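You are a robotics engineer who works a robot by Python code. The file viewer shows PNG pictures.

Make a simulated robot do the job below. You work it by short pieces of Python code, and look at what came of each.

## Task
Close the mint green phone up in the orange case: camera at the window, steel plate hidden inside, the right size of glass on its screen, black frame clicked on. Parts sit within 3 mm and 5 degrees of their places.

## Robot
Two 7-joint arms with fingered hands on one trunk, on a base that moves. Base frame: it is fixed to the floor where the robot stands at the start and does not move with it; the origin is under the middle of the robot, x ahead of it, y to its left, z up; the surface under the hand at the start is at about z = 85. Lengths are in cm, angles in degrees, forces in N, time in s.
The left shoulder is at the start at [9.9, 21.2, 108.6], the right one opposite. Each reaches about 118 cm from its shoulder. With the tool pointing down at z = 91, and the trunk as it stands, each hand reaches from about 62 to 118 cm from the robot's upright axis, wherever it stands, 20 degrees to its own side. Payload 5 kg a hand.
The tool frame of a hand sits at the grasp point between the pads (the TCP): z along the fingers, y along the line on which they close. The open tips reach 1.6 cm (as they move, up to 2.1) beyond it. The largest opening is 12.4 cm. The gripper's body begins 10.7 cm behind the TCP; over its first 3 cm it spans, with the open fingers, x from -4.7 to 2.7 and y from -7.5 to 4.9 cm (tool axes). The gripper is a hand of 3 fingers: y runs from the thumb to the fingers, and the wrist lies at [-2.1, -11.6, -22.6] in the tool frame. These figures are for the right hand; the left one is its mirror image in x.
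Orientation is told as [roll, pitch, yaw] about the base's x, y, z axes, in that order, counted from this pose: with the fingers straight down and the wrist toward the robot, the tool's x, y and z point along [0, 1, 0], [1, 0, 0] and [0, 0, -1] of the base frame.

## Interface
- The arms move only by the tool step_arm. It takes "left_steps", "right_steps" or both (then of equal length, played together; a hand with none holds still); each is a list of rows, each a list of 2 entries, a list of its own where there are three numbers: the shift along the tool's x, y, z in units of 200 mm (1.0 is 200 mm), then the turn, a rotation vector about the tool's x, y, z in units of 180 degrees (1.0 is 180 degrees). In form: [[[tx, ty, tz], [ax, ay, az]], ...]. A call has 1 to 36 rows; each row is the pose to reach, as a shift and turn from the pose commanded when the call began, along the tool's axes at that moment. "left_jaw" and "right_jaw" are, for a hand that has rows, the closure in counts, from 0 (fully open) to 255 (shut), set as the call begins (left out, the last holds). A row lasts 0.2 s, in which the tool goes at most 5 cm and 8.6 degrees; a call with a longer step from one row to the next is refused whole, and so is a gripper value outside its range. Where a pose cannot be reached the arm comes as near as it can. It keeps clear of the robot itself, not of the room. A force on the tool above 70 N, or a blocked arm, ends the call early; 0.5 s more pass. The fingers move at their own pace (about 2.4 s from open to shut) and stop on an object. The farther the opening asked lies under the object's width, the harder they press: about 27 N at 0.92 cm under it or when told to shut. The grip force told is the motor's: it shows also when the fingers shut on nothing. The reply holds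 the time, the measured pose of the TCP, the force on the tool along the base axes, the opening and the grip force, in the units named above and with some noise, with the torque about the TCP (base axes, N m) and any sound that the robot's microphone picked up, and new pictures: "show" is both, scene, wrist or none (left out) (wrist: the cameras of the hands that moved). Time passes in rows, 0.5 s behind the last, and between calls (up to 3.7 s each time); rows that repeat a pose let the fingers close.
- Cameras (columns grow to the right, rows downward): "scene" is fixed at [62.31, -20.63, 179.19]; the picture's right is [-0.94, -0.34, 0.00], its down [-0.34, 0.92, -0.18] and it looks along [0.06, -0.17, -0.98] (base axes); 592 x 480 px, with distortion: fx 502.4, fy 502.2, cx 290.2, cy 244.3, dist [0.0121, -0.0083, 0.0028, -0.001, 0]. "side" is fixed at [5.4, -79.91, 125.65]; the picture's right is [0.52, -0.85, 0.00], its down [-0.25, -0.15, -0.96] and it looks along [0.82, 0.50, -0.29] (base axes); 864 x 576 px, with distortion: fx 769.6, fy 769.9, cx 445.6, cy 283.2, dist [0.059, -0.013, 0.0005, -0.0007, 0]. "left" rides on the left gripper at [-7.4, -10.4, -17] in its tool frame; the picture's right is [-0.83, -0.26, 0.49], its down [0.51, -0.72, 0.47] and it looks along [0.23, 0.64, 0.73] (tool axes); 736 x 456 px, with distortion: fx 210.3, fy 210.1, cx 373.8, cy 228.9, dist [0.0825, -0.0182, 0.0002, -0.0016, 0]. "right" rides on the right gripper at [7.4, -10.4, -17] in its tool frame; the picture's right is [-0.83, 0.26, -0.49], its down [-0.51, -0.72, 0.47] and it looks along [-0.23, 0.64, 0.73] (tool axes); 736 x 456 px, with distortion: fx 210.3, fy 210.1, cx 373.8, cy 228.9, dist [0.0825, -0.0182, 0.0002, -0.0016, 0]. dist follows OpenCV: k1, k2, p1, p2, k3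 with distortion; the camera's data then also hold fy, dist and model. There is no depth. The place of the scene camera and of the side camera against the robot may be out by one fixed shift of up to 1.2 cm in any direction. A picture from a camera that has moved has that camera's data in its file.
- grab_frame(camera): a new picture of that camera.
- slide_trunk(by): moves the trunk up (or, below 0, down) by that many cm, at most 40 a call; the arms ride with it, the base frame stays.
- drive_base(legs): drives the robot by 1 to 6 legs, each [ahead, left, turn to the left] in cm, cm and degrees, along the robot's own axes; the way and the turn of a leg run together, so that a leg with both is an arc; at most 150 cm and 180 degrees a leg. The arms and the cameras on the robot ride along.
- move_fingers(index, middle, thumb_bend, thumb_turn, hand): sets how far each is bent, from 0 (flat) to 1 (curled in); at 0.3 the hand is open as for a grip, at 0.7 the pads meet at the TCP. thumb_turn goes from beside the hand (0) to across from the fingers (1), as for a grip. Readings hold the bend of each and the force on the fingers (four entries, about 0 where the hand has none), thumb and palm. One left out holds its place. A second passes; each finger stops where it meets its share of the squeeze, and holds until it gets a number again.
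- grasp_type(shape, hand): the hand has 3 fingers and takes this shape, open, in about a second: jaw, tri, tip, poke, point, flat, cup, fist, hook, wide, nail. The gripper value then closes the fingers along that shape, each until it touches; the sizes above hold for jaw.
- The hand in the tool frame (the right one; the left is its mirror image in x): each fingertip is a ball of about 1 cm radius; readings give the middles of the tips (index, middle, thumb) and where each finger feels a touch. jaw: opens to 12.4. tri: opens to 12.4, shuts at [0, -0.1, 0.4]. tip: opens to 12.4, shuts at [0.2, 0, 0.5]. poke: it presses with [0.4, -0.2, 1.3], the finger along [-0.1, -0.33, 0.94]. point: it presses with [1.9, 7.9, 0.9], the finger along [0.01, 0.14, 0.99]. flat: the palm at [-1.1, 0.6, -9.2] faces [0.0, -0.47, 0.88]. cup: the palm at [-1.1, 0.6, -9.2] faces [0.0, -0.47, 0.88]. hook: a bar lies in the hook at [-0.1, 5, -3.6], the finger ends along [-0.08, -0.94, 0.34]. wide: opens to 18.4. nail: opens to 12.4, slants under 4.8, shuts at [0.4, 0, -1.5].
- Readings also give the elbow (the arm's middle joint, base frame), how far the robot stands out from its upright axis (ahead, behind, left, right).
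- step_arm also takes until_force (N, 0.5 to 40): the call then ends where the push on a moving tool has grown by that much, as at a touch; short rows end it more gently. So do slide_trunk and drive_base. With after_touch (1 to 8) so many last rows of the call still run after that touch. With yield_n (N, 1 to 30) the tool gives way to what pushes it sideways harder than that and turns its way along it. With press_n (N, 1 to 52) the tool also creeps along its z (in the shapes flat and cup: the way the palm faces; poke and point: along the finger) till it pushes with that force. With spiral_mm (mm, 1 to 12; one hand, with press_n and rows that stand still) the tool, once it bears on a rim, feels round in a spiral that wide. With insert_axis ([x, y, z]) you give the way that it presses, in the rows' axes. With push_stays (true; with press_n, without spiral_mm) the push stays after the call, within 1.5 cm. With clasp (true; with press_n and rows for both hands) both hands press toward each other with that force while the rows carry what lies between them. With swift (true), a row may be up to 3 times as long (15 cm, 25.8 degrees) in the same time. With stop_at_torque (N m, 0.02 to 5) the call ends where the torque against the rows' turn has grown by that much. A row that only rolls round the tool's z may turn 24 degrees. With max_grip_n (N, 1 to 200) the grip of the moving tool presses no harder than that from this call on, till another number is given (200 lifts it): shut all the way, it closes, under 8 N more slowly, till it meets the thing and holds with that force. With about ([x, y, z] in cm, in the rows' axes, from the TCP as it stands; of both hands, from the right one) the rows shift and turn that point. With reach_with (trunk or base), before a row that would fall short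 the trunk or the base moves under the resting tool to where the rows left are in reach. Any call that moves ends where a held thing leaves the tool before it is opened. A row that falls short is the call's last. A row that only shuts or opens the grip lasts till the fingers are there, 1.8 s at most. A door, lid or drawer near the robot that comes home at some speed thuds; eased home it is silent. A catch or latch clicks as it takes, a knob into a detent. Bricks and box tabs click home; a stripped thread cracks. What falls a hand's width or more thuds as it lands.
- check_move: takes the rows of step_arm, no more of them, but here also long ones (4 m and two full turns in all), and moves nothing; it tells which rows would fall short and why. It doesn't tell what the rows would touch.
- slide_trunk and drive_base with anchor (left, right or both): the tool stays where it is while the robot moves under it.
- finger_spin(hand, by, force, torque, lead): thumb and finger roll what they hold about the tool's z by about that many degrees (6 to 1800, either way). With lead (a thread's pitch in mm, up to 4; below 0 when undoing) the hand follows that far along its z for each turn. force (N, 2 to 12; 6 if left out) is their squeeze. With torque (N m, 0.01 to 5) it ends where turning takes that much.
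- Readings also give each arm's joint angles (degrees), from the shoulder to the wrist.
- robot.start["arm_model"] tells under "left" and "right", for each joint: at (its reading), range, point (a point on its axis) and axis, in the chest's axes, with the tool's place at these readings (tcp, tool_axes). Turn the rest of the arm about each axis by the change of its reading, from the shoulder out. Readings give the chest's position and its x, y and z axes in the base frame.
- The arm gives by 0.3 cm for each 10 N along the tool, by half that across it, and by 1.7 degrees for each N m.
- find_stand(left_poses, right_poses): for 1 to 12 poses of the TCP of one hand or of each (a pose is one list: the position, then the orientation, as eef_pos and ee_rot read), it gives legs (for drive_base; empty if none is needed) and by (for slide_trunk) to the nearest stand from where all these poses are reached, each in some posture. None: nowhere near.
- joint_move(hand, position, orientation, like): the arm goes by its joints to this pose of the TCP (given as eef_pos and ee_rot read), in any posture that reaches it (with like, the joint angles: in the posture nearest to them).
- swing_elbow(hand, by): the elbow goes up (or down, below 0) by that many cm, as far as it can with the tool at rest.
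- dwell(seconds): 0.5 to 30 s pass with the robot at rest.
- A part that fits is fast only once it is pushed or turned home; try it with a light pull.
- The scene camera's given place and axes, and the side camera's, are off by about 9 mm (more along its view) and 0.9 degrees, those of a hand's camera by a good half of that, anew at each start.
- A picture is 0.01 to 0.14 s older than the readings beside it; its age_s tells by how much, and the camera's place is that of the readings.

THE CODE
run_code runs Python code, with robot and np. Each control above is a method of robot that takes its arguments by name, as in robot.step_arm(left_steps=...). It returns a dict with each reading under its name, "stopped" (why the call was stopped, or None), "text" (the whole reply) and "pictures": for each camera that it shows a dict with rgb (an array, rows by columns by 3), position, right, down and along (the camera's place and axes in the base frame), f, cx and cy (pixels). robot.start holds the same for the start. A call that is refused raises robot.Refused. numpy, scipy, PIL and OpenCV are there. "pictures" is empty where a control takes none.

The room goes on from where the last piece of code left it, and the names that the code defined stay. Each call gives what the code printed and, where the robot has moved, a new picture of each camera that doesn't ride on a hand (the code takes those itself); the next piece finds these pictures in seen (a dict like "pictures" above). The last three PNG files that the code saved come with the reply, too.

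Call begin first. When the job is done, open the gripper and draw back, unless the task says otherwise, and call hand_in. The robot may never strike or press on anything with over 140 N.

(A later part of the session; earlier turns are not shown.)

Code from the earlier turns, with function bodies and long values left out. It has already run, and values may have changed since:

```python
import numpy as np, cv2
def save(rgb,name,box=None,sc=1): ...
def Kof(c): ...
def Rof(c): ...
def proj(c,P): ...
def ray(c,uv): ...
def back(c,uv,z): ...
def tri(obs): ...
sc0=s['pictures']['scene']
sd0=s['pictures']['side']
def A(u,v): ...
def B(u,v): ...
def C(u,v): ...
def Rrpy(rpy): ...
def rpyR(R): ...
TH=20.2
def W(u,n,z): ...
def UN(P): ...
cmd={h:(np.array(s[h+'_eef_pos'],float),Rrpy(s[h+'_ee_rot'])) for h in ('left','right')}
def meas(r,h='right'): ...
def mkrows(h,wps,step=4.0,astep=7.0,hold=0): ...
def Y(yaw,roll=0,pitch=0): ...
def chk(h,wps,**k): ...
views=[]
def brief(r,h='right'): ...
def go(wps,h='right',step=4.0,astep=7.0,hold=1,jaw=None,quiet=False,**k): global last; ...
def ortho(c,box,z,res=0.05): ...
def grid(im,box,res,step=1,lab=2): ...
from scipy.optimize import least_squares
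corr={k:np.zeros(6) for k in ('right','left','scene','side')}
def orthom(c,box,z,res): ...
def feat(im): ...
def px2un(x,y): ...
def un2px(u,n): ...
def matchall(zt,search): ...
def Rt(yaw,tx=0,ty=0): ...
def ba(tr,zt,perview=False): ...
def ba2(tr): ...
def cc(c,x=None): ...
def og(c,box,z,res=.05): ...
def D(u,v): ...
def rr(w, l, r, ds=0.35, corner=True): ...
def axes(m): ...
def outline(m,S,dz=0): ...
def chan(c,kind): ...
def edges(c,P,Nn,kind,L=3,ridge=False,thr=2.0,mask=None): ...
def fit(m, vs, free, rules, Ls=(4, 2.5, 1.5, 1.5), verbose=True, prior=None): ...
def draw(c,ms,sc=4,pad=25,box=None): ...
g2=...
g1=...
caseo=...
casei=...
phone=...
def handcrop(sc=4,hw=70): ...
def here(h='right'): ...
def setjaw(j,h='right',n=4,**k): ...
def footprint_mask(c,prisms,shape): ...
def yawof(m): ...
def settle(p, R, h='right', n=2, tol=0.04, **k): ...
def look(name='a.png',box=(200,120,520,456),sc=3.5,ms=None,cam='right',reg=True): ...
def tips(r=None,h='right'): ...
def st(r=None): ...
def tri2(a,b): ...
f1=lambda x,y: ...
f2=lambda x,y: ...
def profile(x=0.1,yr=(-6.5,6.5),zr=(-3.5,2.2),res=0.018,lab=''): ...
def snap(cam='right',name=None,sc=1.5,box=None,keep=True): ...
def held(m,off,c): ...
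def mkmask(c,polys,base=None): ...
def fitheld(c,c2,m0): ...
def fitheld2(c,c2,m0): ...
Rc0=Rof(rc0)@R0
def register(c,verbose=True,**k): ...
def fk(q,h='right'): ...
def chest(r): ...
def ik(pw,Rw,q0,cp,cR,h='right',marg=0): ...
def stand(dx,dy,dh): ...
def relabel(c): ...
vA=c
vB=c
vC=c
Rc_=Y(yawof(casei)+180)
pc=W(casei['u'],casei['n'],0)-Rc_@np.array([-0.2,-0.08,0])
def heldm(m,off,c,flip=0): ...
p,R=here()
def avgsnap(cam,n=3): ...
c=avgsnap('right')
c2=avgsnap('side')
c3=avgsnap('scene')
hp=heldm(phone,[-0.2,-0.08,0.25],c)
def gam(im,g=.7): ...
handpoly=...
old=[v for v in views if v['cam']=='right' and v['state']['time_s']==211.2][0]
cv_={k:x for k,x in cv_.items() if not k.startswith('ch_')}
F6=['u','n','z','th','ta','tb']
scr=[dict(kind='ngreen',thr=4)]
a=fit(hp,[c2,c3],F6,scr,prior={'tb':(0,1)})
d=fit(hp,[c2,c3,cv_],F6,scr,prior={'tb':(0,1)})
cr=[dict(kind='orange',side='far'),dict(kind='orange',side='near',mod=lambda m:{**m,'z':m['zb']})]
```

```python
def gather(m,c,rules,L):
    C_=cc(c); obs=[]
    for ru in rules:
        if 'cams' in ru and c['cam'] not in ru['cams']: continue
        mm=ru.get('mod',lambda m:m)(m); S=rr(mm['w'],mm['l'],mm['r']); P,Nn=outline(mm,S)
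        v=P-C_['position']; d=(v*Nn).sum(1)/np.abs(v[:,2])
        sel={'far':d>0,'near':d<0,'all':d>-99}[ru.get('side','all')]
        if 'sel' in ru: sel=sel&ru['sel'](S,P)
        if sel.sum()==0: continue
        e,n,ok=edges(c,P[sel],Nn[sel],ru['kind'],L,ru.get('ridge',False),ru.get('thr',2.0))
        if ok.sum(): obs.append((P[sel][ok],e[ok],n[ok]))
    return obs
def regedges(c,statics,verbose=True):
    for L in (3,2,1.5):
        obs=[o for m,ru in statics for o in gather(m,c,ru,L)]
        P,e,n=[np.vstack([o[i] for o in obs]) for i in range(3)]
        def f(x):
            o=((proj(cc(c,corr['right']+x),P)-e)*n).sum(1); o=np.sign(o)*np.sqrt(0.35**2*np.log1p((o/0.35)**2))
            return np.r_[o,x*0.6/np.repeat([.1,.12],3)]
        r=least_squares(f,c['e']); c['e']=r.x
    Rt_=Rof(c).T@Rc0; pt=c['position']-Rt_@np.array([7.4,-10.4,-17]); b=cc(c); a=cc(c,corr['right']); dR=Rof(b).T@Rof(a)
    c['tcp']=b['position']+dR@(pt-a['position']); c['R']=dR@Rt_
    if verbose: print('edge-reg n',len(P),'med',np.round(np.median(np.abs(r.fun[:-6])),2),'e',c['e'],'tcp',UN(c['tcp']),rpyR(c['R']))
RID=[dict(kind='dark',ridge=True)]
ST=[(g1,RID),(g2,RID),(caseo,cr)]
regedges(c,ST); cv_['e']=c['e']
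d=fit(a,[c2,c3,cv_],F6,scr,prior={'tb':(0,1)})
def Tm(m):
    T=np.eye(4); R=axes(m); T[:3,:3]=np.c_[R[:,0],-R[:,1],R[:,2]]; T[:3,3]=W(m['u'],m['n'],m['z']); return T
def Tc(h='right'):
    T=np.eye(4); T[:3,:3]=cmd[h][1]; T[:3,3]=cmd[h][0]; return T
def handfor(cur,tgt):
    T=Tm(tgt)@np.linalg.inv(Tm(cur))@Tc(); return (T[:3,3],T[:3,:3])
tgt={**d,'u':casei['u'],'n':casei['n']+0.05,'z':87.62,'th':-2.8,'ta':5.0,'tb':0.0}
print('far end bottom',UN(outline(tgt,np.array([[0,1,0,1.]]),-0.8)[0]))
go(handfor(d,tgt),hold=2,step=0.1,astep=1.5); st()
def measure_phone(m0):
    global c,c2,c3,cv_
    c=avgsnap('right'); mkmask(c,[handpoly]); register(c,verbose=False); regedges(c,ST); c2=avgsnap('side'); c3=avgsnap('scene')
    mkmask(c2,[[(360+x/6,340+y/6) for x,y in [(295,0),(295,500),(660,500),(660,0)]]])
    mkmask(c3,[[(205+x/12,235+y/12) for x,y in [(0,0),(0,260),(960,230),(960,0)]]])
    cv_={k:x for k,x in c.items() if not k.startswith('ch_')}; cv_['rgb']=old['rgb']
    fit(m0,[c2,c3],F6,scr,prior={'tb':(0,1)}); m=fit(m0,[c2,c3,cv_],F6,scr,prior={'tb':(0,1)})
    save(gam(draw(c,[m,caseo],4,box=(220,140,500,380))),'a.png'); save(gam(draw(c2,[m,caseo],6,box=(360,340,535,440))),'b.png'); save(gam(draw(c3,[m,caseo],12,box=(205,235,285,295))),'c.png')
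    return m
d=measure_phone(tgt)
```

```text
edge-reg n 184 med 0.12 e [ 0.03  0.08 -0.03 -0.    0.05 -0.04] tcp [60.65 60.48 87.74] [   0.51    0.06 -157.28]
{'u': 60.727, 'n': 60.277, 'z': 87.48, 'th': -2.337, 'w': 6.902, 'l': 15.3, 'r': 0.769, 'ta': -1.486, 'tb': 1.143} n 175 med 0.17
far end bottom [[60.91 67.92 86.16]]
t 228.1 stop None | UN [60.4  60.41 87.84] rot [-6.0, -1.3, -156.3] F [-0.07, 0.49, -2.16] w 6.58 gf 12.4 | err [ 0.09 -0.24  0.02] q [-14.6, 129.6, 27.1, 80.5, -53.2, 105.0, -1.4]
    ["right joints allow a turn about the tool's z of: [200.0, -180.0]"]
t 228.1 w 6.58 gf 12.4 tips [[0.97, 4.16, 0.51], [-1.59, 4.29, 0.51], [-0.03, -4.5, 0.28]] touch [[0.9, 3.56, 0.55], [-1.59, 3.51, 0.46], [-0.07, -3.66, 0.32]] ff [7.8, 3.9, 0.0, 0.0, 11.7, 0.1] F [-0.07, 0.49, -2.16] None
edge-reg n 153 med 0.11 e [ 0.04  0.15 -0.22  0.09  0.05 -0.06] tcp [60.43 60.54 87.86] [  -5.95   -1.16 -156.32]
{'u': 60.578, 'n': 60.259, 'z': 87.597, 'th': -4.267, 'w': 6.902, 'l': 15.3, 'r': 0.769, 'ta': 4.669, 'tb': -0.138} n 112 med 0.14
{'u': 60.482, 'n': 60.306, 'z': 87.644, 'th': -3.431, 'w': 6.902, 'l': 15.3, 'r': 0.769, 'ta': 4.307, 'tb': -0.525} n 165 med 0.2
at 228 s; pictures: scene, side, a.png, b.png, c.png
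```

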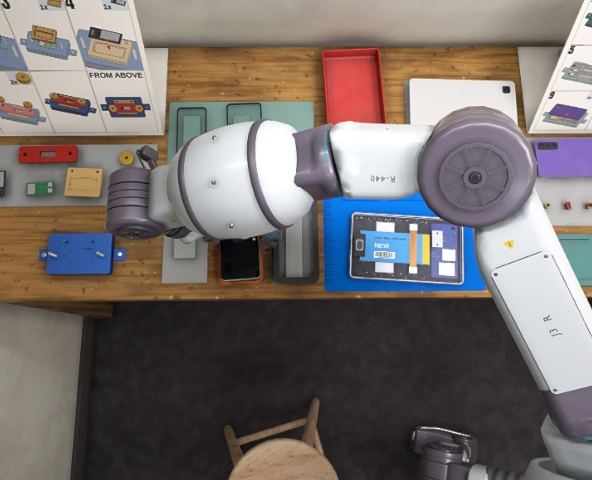

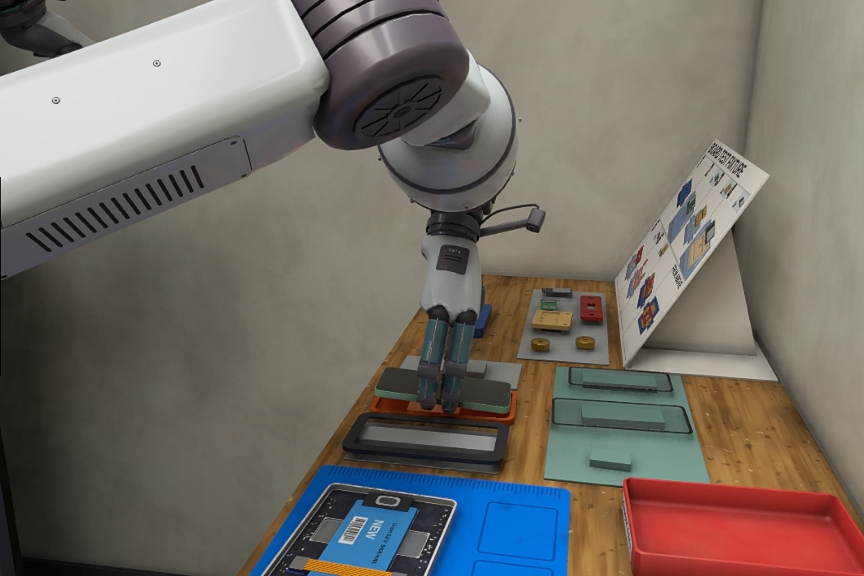

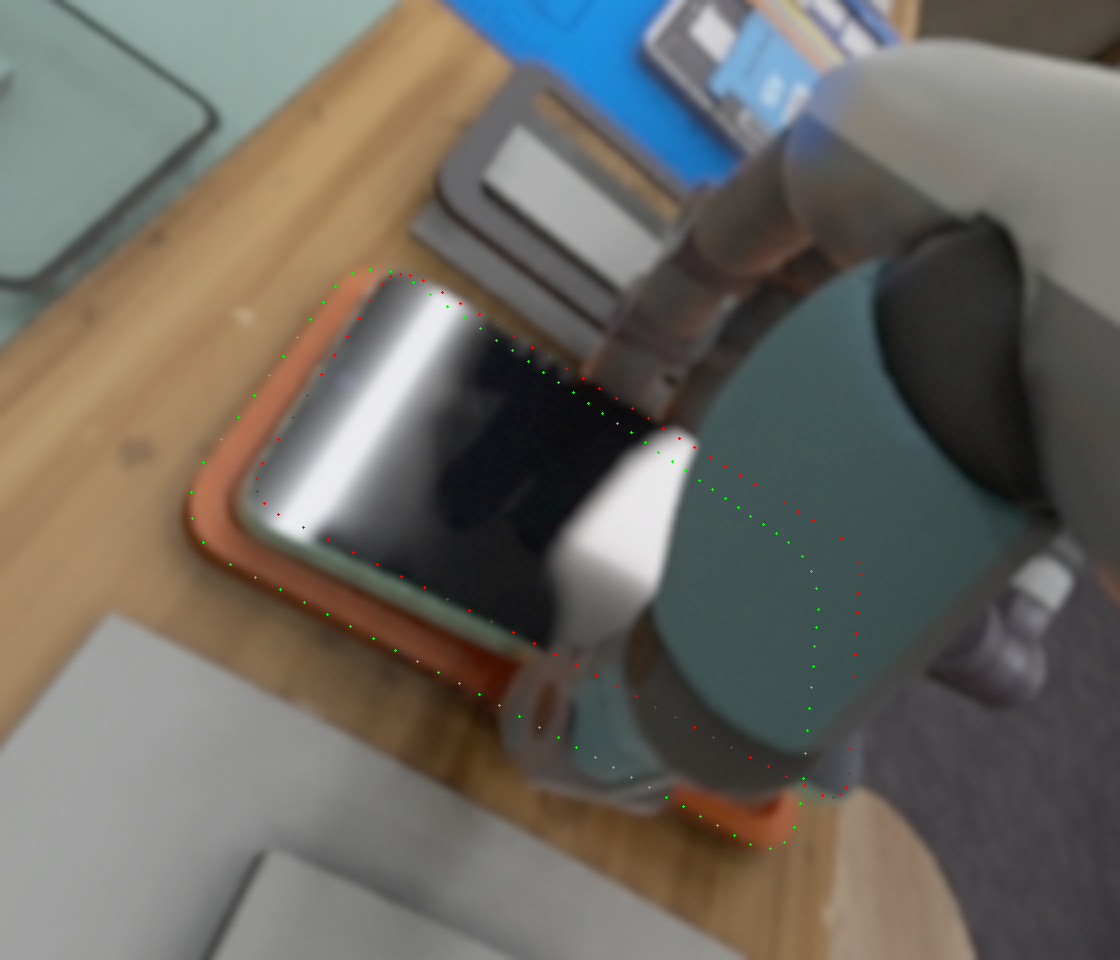

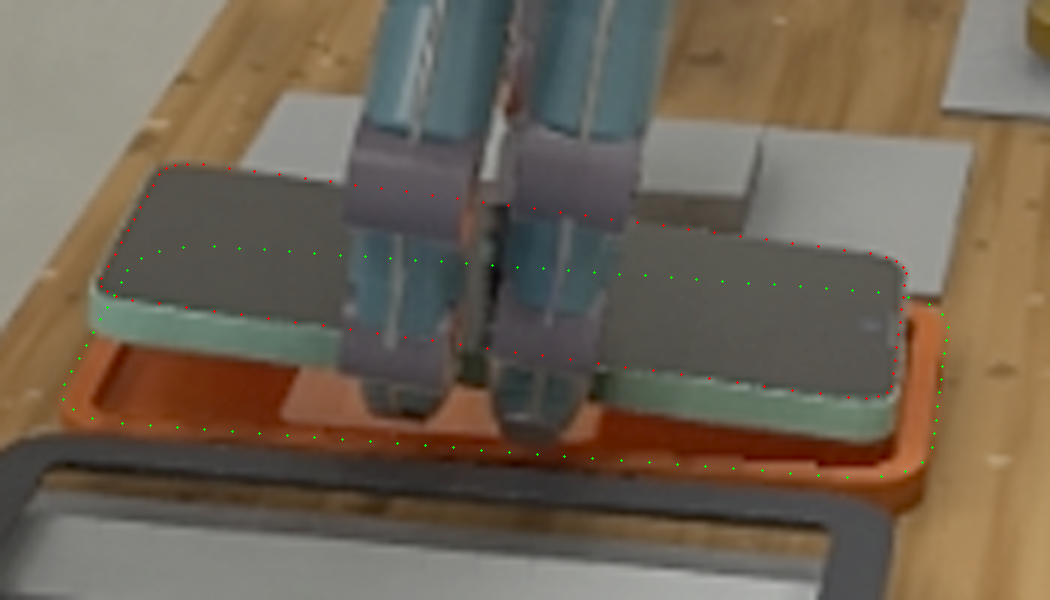

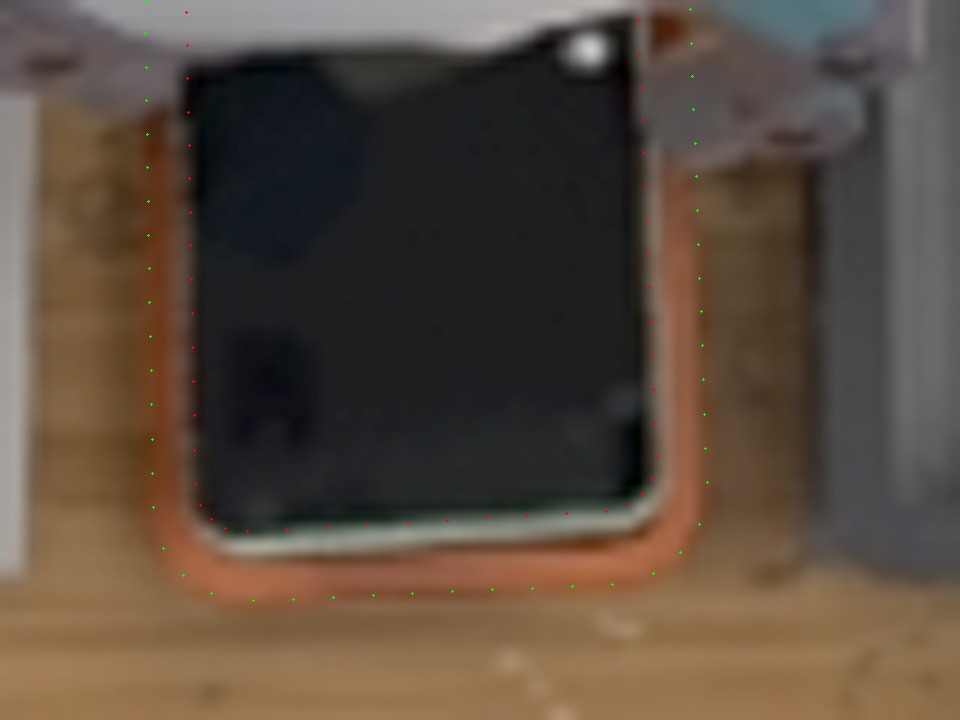

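```python
bodyrules=[dict(kind='ngreen',thr=4,cams=['side','scene']),
  dict(kind='mint',thr=3,side='near',cams=['right','side'],mod=lambda m:{**m,**dict(zip('unz',UN(W(m['u'],m['n'],m['z'])-m['t']*axes(m)[:,2]))),'w':m['w']+m['bw'],'l':m['l']+m['bw'],'r':.88}),
  dict(kind='ngreen',thr=4,side='near',cams=['right'],sel=lambda S,P:(np.abs(S[:,2])>.9)&(UN(P)[:,1]<64))]
d={**d,'t':.78,'bw':.2,'th':-4.1}
m=fit(d,[c2,c3,c],F6+['t'],bodyrules,prior={'tb':(0,1),'t':(.78,.05)})
def measure_phone(m0):
    global c,c2,c3
    c=avgsnap('right'); mkmask(c,[handpoly]); register(c,verbose=False); regedges(c,ST); c2=avgsnap('side'); c3=avgsnap('scene')
    mkmask(c2,[[(360+x/6,340+y/6) for x,y in [(320,0),(320,500),(660,500),(660,0)]]])
    mkmask(c3,[[(205+x/12,235+y/12) for x,y in [(0,0),(0,130),(560,130),(600,200),(960,200),(960,0)]]])
    fit(m0,[c2,c3],F6,scr,prior={'tb':(0,1)}); m=fit(m0,[c2,c3,c],F6,bodyrules,prior={'tb':(0,1)})
    save(gam(draw(c,[m,caseo,bodyrules[1]['mod'](m)],4,box=(220,140,500,380))),'a.png'); save(gam(draw(c2,[m,caseo],6,box=(360,340,535,440))),'b.png'); save(gam(draw(c3,[m,caseo],12,box=(205,235,285,295))),'c.png')
    return m
d=measure_phone(m)
tgt={**d,'u':casei['u'],'n':casei['n']+0.05,'z':87.55,'th':-2.8,'ta':5.0,'tb':0.0}
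go(handfor(d,tgt),hold=2,step=0.1,astep=0.5); st()
d=measure_phone(tgt)
```

```text
{'u': 60.534, 'n': 60.262, 'z': 87.622, 'th': -4.221, 'w': 6.902, 'l': 15.3, 'r': 0.769, 'ta': 4.662, 'tb': -0.118, 't': 0.818, 'bw': 0.2} n 169 med 0.16
edge-reg n 154 med 0.1 e [ 0.05  0.16 -0.2   0.05  0.06 -0.06] tcp [60.42 60.53 87.85] [  -5.92   -1.18 -156.29]
{'u': 60.549, 'n': 60.262, 'z': 87.61, 'th': -4.059, 'w': 6.902, 'l': 15.3, 'r': 0.769, 'ta': 4.587, 'tb': -0.195, 't': 0.818, 'bw': 0.2} n 122 med 0.17
{'u': 60.53, 'n': 60.266, 'z': 87.622, 'th': -4.218, 'w': 6.902, 'l': 15.3, 'r': 0.769, 'ta': 4.651, 'tb': -0.157, 't': 0.818, 'bw': 0.2} n 179 med 0.14
t 229.4 stop None | UN [60.41 60.7  87.88] rot [-6.5, -1.1, -157.7] F [0.05, -0.16, -1.67] w 6.58 gf 11.9 | err [ 0.1  -0.05  0.14] q [-14.6, 129.2, 27.1, 80.0, -52.4, 104.9, -0.8]
    ["right joints allow a turn about the tool's z of: [200.0, -180.0]"]
t 229.4 w 6.58 gf 11.9 tips [[0.97, 4.16, 0.51], [-1.59, 4.29, 0.51], [0.01, -4.51, 0.33]] touch [[0.87, 3.54, 0.47], [-1.67, 3.43, 0.44], [0.02, -3.61, 0.33]] ff [8.1, 3.9, 0.0, 0.0, 12.0, 0.1] F [0.05, -0.16, -1.67] None
edge-reg n 146 med 0.11 e [ 0.09  0.06  0.02  0.09 -0.02 -0.06] tcp [60.39 60.7  87.79] [  -6.43   -1.02 -157.78]
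{'u': 60.505, 'n': 60.45, 'z': 87.542, 'th': -2.256, 'w': 6.902, 'l': 15.3, 'r': 0.769, 'ta': 5.043, 'tb': -0.049, 't': 0.818, 'bw': 0.2} n 125 med 0.12
{'u': 60.49, 'n': 60.472, 'z': 87.55, 'th': -2.234, 'w': 6.902, 'l': 15.3, 'r': 0.769, 'ta': 5.041, 'tb': -0.033, 't': 0.818, 'bw': 0.2} n 197 med 0.14
at 229 s; pictures: scene, side, a.png, b.png, c.png
```

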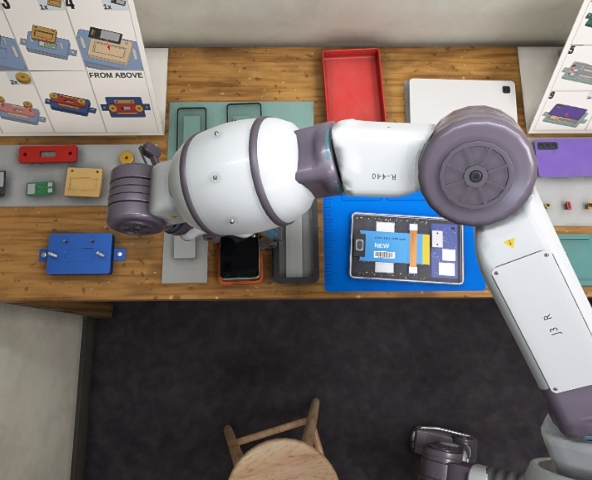

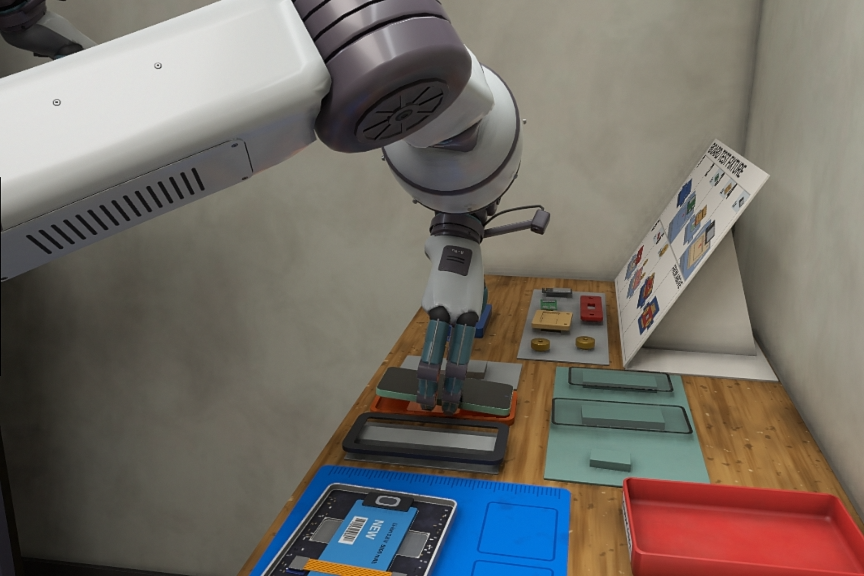

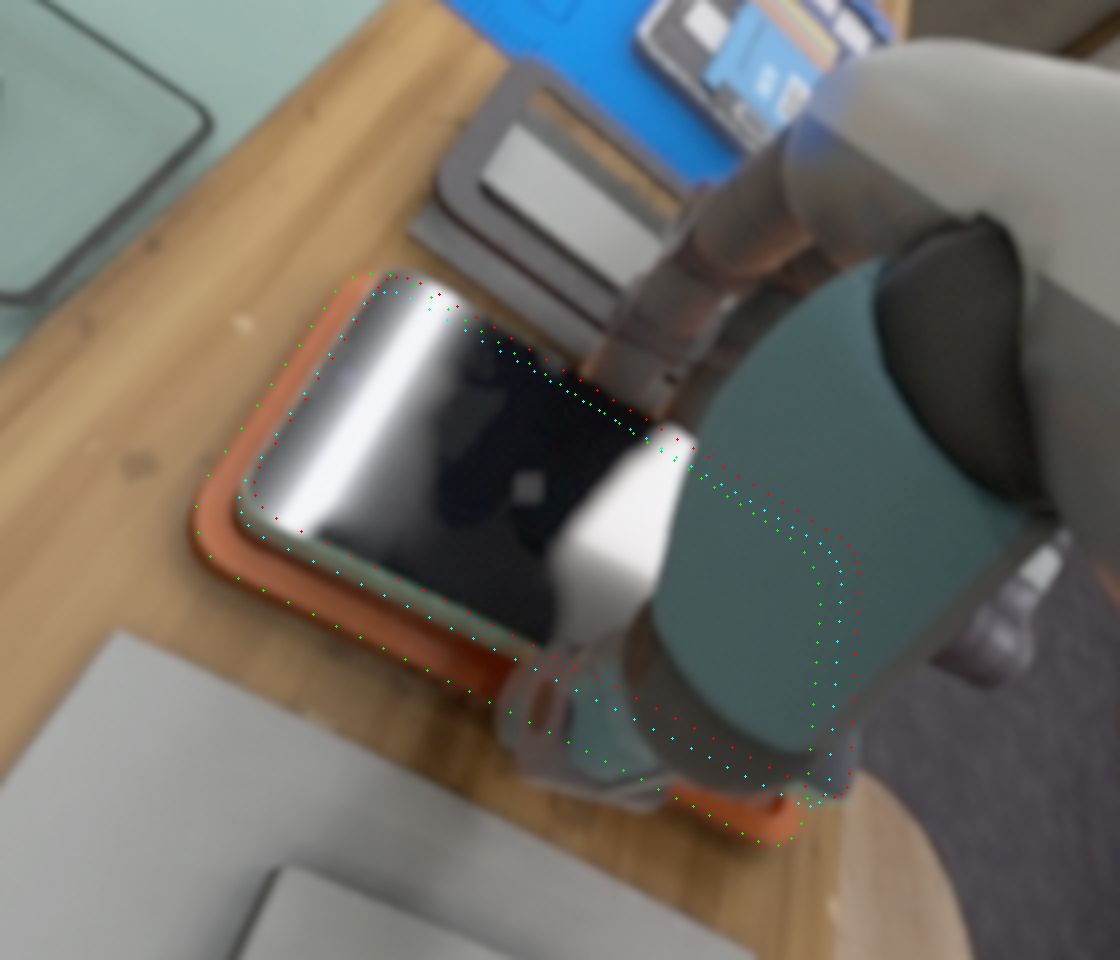

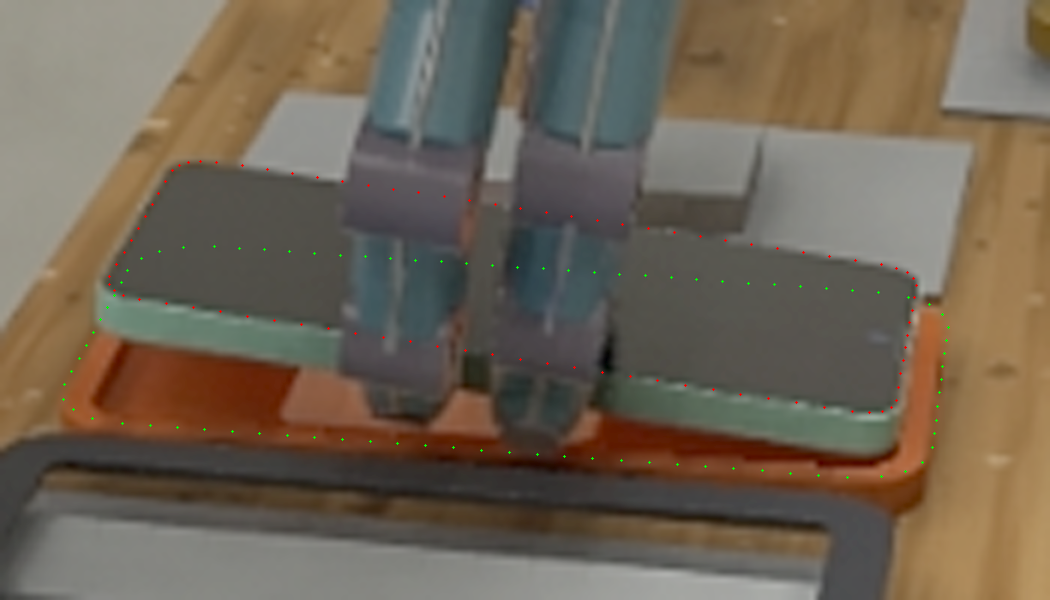

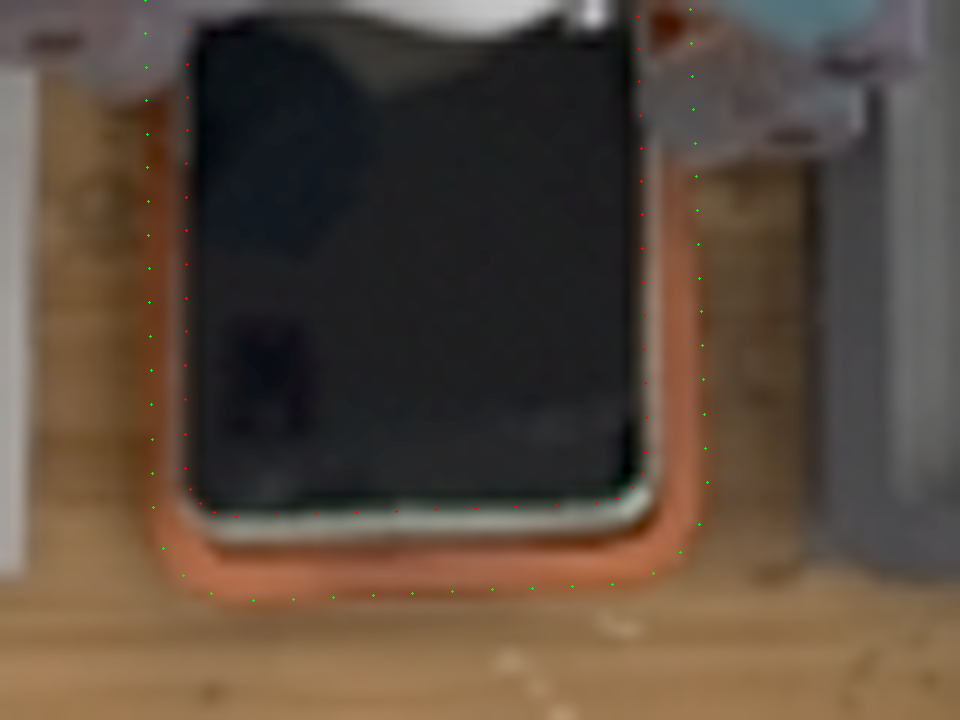

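```python
tgt={**d,'u':casei['u'],'n':casei['n']+0.05,'z':87.5,'th':-2.72,'ta':5.0,'tb':0.0}
go(handfor(d,tgt),hold=2,step=0.04,astep=0.2); st()
d=measure_phone(tgt)
```

```text
t 230.7 stop None | UN [60.23 60.56 87.74] rot [-6.5, -1.1, -157.7] F [0.39, 0.04, -1.37] w 6.58 gf 12.2 | err [-0.13 -0.09  0.05] q [-14.7, 129.3, 27.1, 80.0, -52.4, 104.9, -0.9]
    ["right joints allow a turn about the tool's z of: [200.0, -180.0]"]
t 230.7 w 6.58 gf 12.2 tips [[0.97, 4.16, 0.51], [-1.59, 4.29, 0.51], [0.01, -4.51, 0.33]] touch [[0.93, 3.43, 0.49], [-1.63, 3.44, 0.51], [-0.04, -3.7, 0.31]] ff [8.1, 3.8, 0.1, 0.1, 12.0, 0.0] F [0.39, 0.04, -1.37] None
edge-reg n 148 med 0.11 e [ 0.04  0.04  0.05 -0.2   0.11 -0.05] tcp [60.31 60.68 87.65] [  -6.21   -1.12 -157.47]
{'u': 60.551, 'n': 60.464, 'z': 87.479, 'th': -2.352, 'w': 6.902, 'l': 15.3, 'r': 0.769, 'ta': 5.078, 'tb': -0.029, 't': 0.818, 'bw': 0.2} n 125 med 0.14
{'u': 60.479, 'n': 60.487, 'z': 87.514, 'th': -2.034, 'w': 6.902, 'l': 15.3, 'r': 0.769, 'ta': 4.964, 'tb': -0.041, 't': 0.818, 'bw': 0.2} n 195 med 0.15
at 231 s; pictures: scene, side, a.png, b.png, c.png
```

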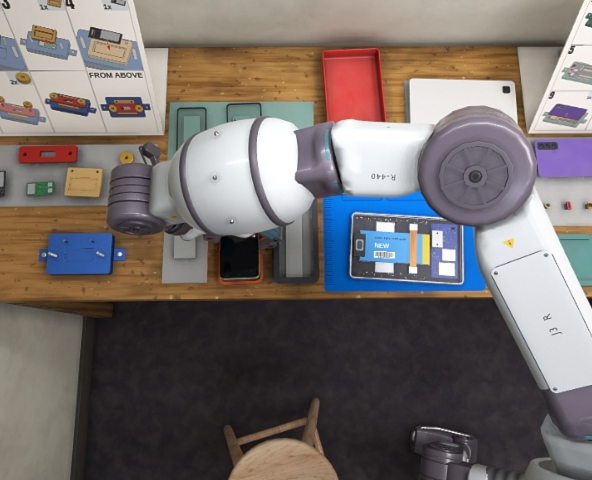

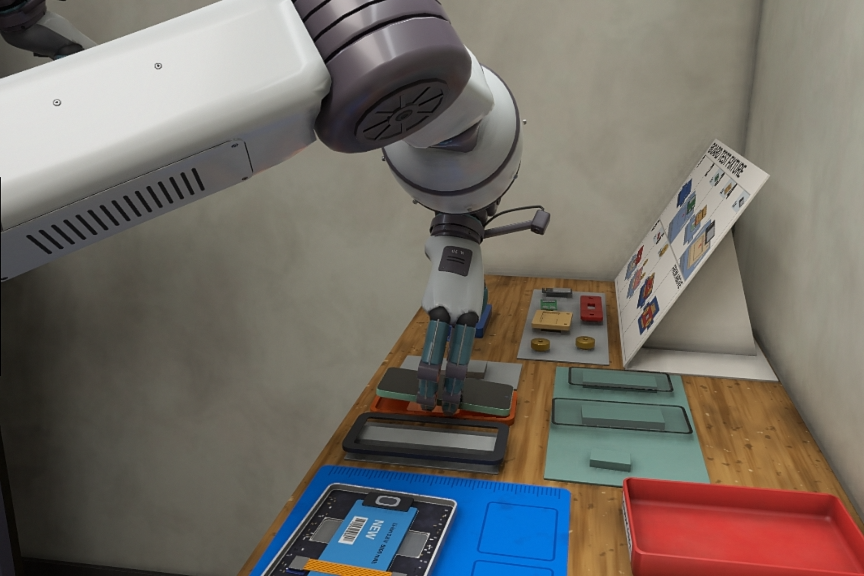

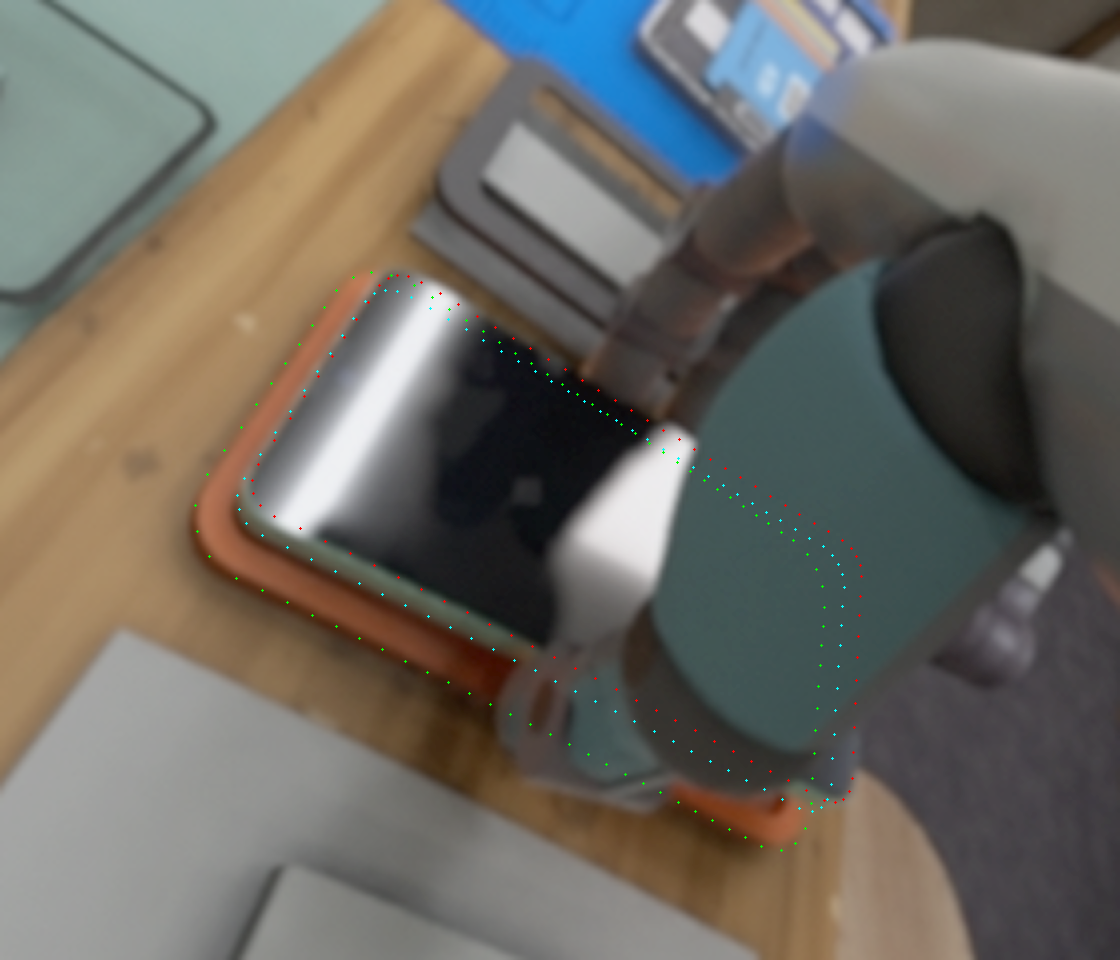

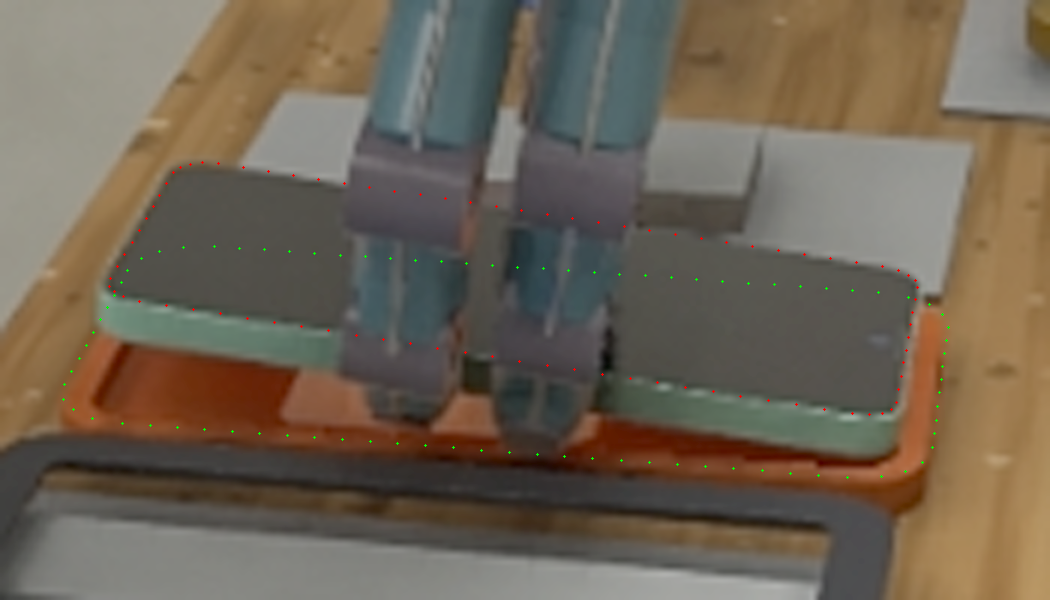

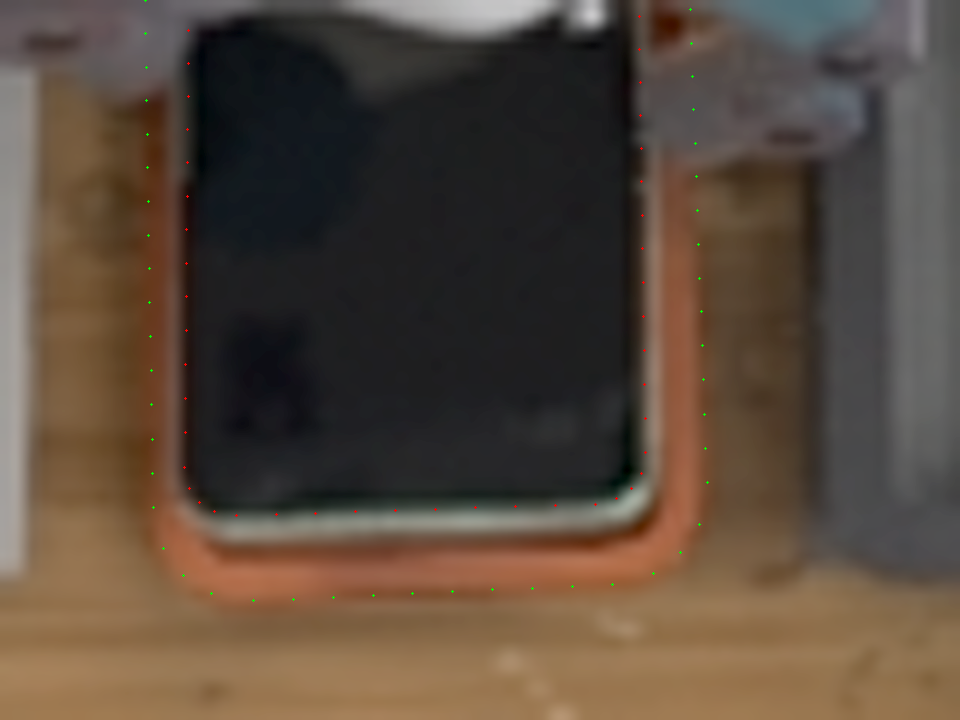

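```python
d={**d,'u':60.515,'n':60.47,'th':-2.25,'z':87.5}
tgt={**d,'u':casei['u'],'n':casei['n']+0.05,'z':87.47,'th':-2.75,'ta':5.0,'tb':0.0}
go(handfor(d,tgt),hold=2,step=0.04,astep=0.2); st()
d=measure_phone(tgt)
```

```text
t 231.8 stop None | UN [60.34 60.51 87.81] rot [-6.5, -1.1, -157.1] F [-0.1, 0.55, -1.84] w 6.56 gf 12.2 | err [-0.06 -0.05  0.15] q [-14.8, 129.5, 27.1, 80.1, -52.5, 104.8, -1.1]
    ["right joints allow a turn about the tool's z of: [200.0, -180.0]"]
t 231.8 w 6.56 gf 12.2 tips [[0.97, 4.16, 0.51], [-1.64, 4.21, 0.37], [0.13, -4.38, 0.35]] touch [[0.93, 3.44, 0.59], [-1.59, 3.52, 0.48], [0.12, -3.7, 0.35]] ff [7.8, 4.4, 0.0, 0.1, 12.1, 0.1] F [-0.1, 0.55, -1.84] None
edge-reg n 153 med 0.12 e [ 0.06 -0.01 -0.02 -0.01  0.07 -0.06] tcp [60.51 60.5  87.7 ] [  -6.4    -1.08 -157.18]
{'u': 60.674, 'n': 60.269, 'z': 87.455, 'th': -2.174, 'w': 6.902, 'l': 15.3, 'r': 0.769, 'ta': 6.554, 'tb': -0.446, 't': 0.818, 'bw': 0.2} n 127 med 0.16
{'u': 60.623, 'n': 60.3, 'z': 87.481, 'th': -2.012, 'w': 6.902, 'l': 15.3, 'r': 0.769, 'ta': 6.51, 'tb': -0.474, 't': 0.818, 'bw': 0.2} n 197 med 0.13
at 232 s; pictures: scene, side, a.png, b.png, c.png
```

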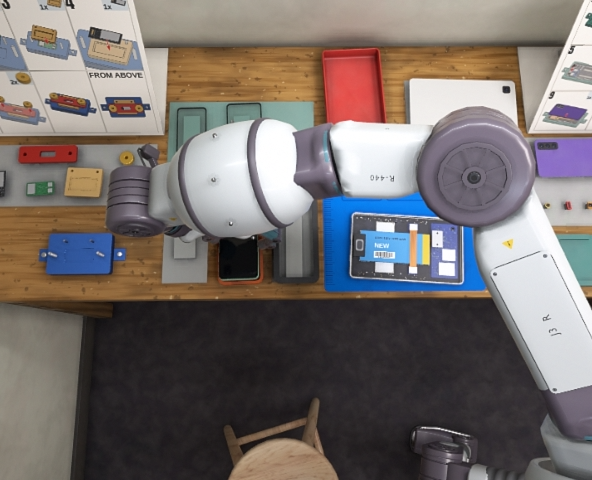

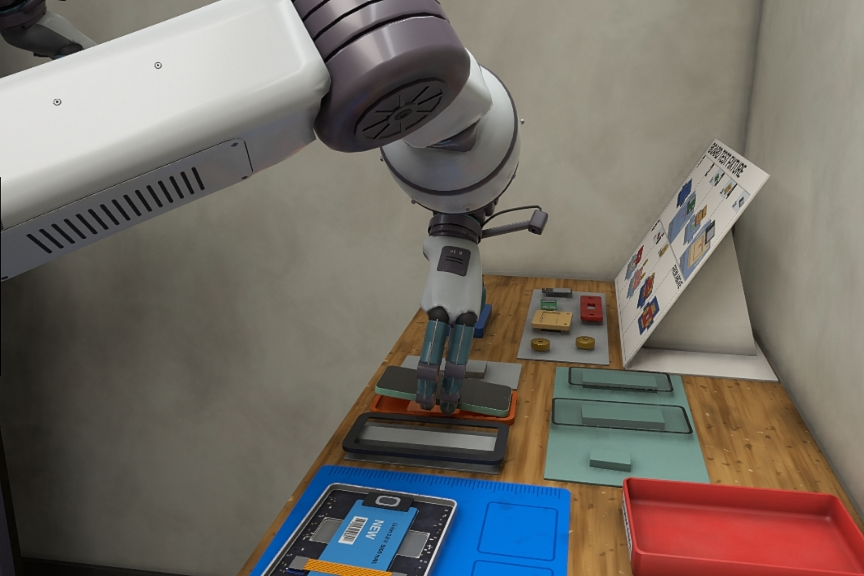

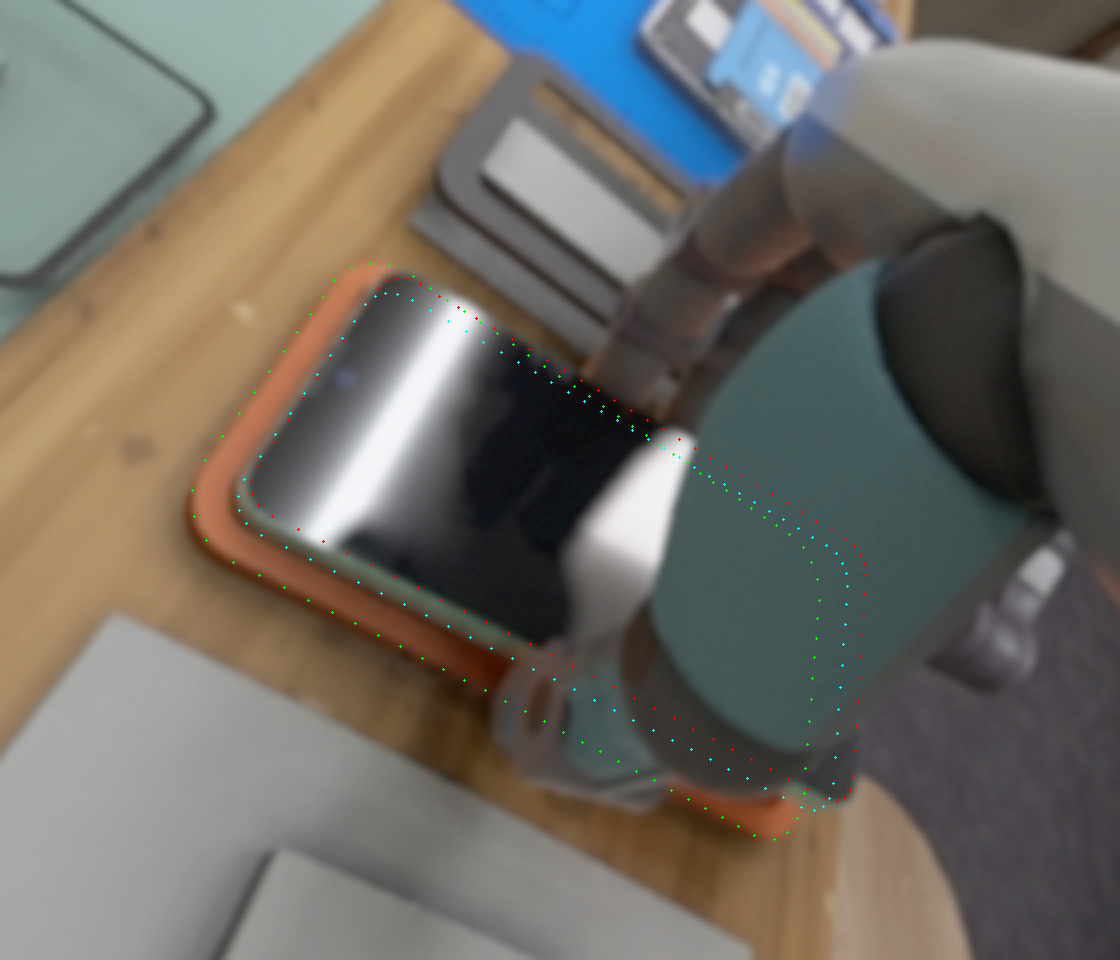

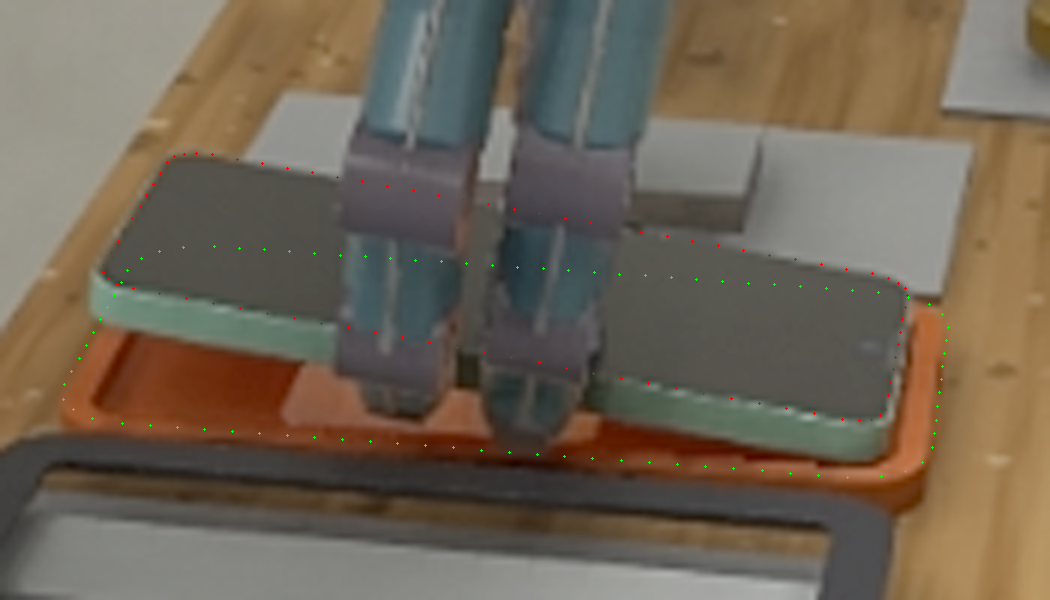

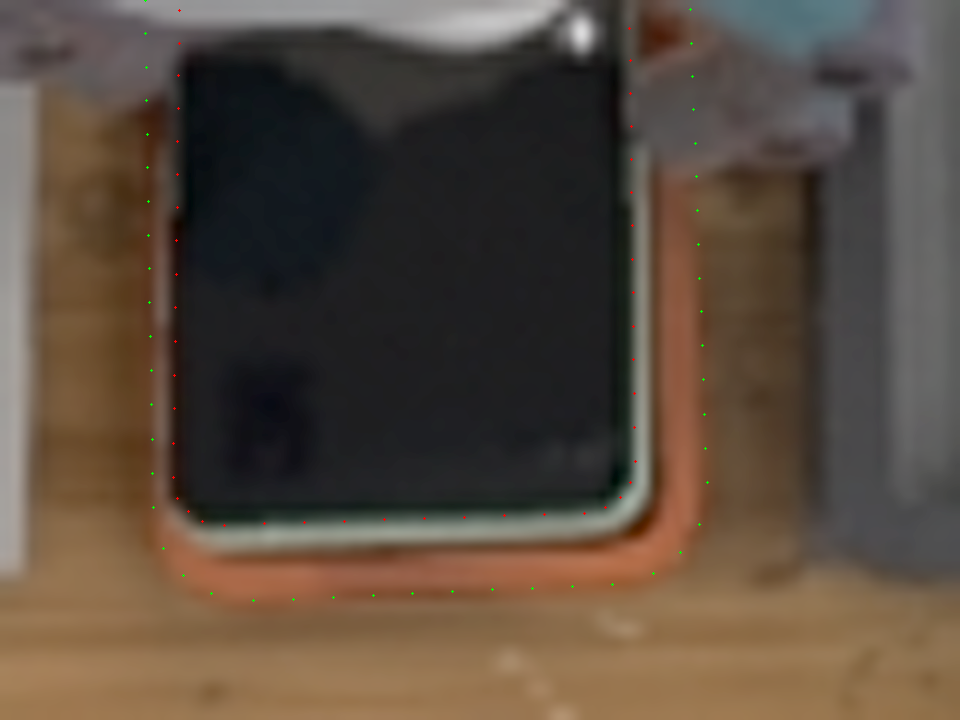

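```python
d={**d,'u':60.65,'n':60.285,'th':-2.1}
tgt={**d,'u':casei['u'],'n':casei['n']+0.05,'z':87.27,'th':-2.75}
go(handfor(d,tgt),hold=2,step=0.05,astep=0.2,until_force=3); st()
d=measure_phone(tgt)
```

```text
t 233.6 stop None | UN [60.41 60.46 87.52] rot [-6.5, -1.2, -156.3] F [-0.09, -0.32, -1.53] w 6.57 gf 11.7 | err [ 0.11 -0.19  0.07] q [-14.9, 129.5, 27.0, 80.3, -53.1, 104.6, -1.9]
    ["right joints allow a turn about the tool's z of: [200.0, -180.0]"]
t 233.6 w 6.57 gf 11.7 tips [[0.74, 4.14, 0.49], [-1.64, 4.21, 0.37], [0.12, -4.43, 0.46]] touch [[0.81, 3.48, 0.46], [-1.57, 3.46, 0.28], [0.1, -3.73, 0.32]] ff [7.9, 4.3, 0.1, 0.0, 12.1, 0.0] F [-0.09, -0.32, -1.53] None
edge-reg n 149 med 0.1 e [ 0.09 -0.03  0.06 -0.02  0.05 -0.05] tcp [60.42 60.58 87.41] [  -6.36   -1.07 -156.12]
{'u': 60.642, 'n': 60.364, 'z': 87.17, 'th': -3.194, 'w': 6.902, 'l': 15.3, 'r': 0.769, 'ta': 6.723, 'tb': -0.777, 't': 0.818, 'bw': 0.2} n 128 med 0.18
{'u': 60.544, 'n': 60.397, 'z': 87.217, 'th': -2.306, 'w': 6.902, 'l': 15.3, 'r': 0.769, 'ta': 6.264, 'tb': -0.98, 't': 0.818, 'bw': 0.2} n 201 med 0.22
at 234 s; pictures: scene, side, a.png, b.png, c.png
```

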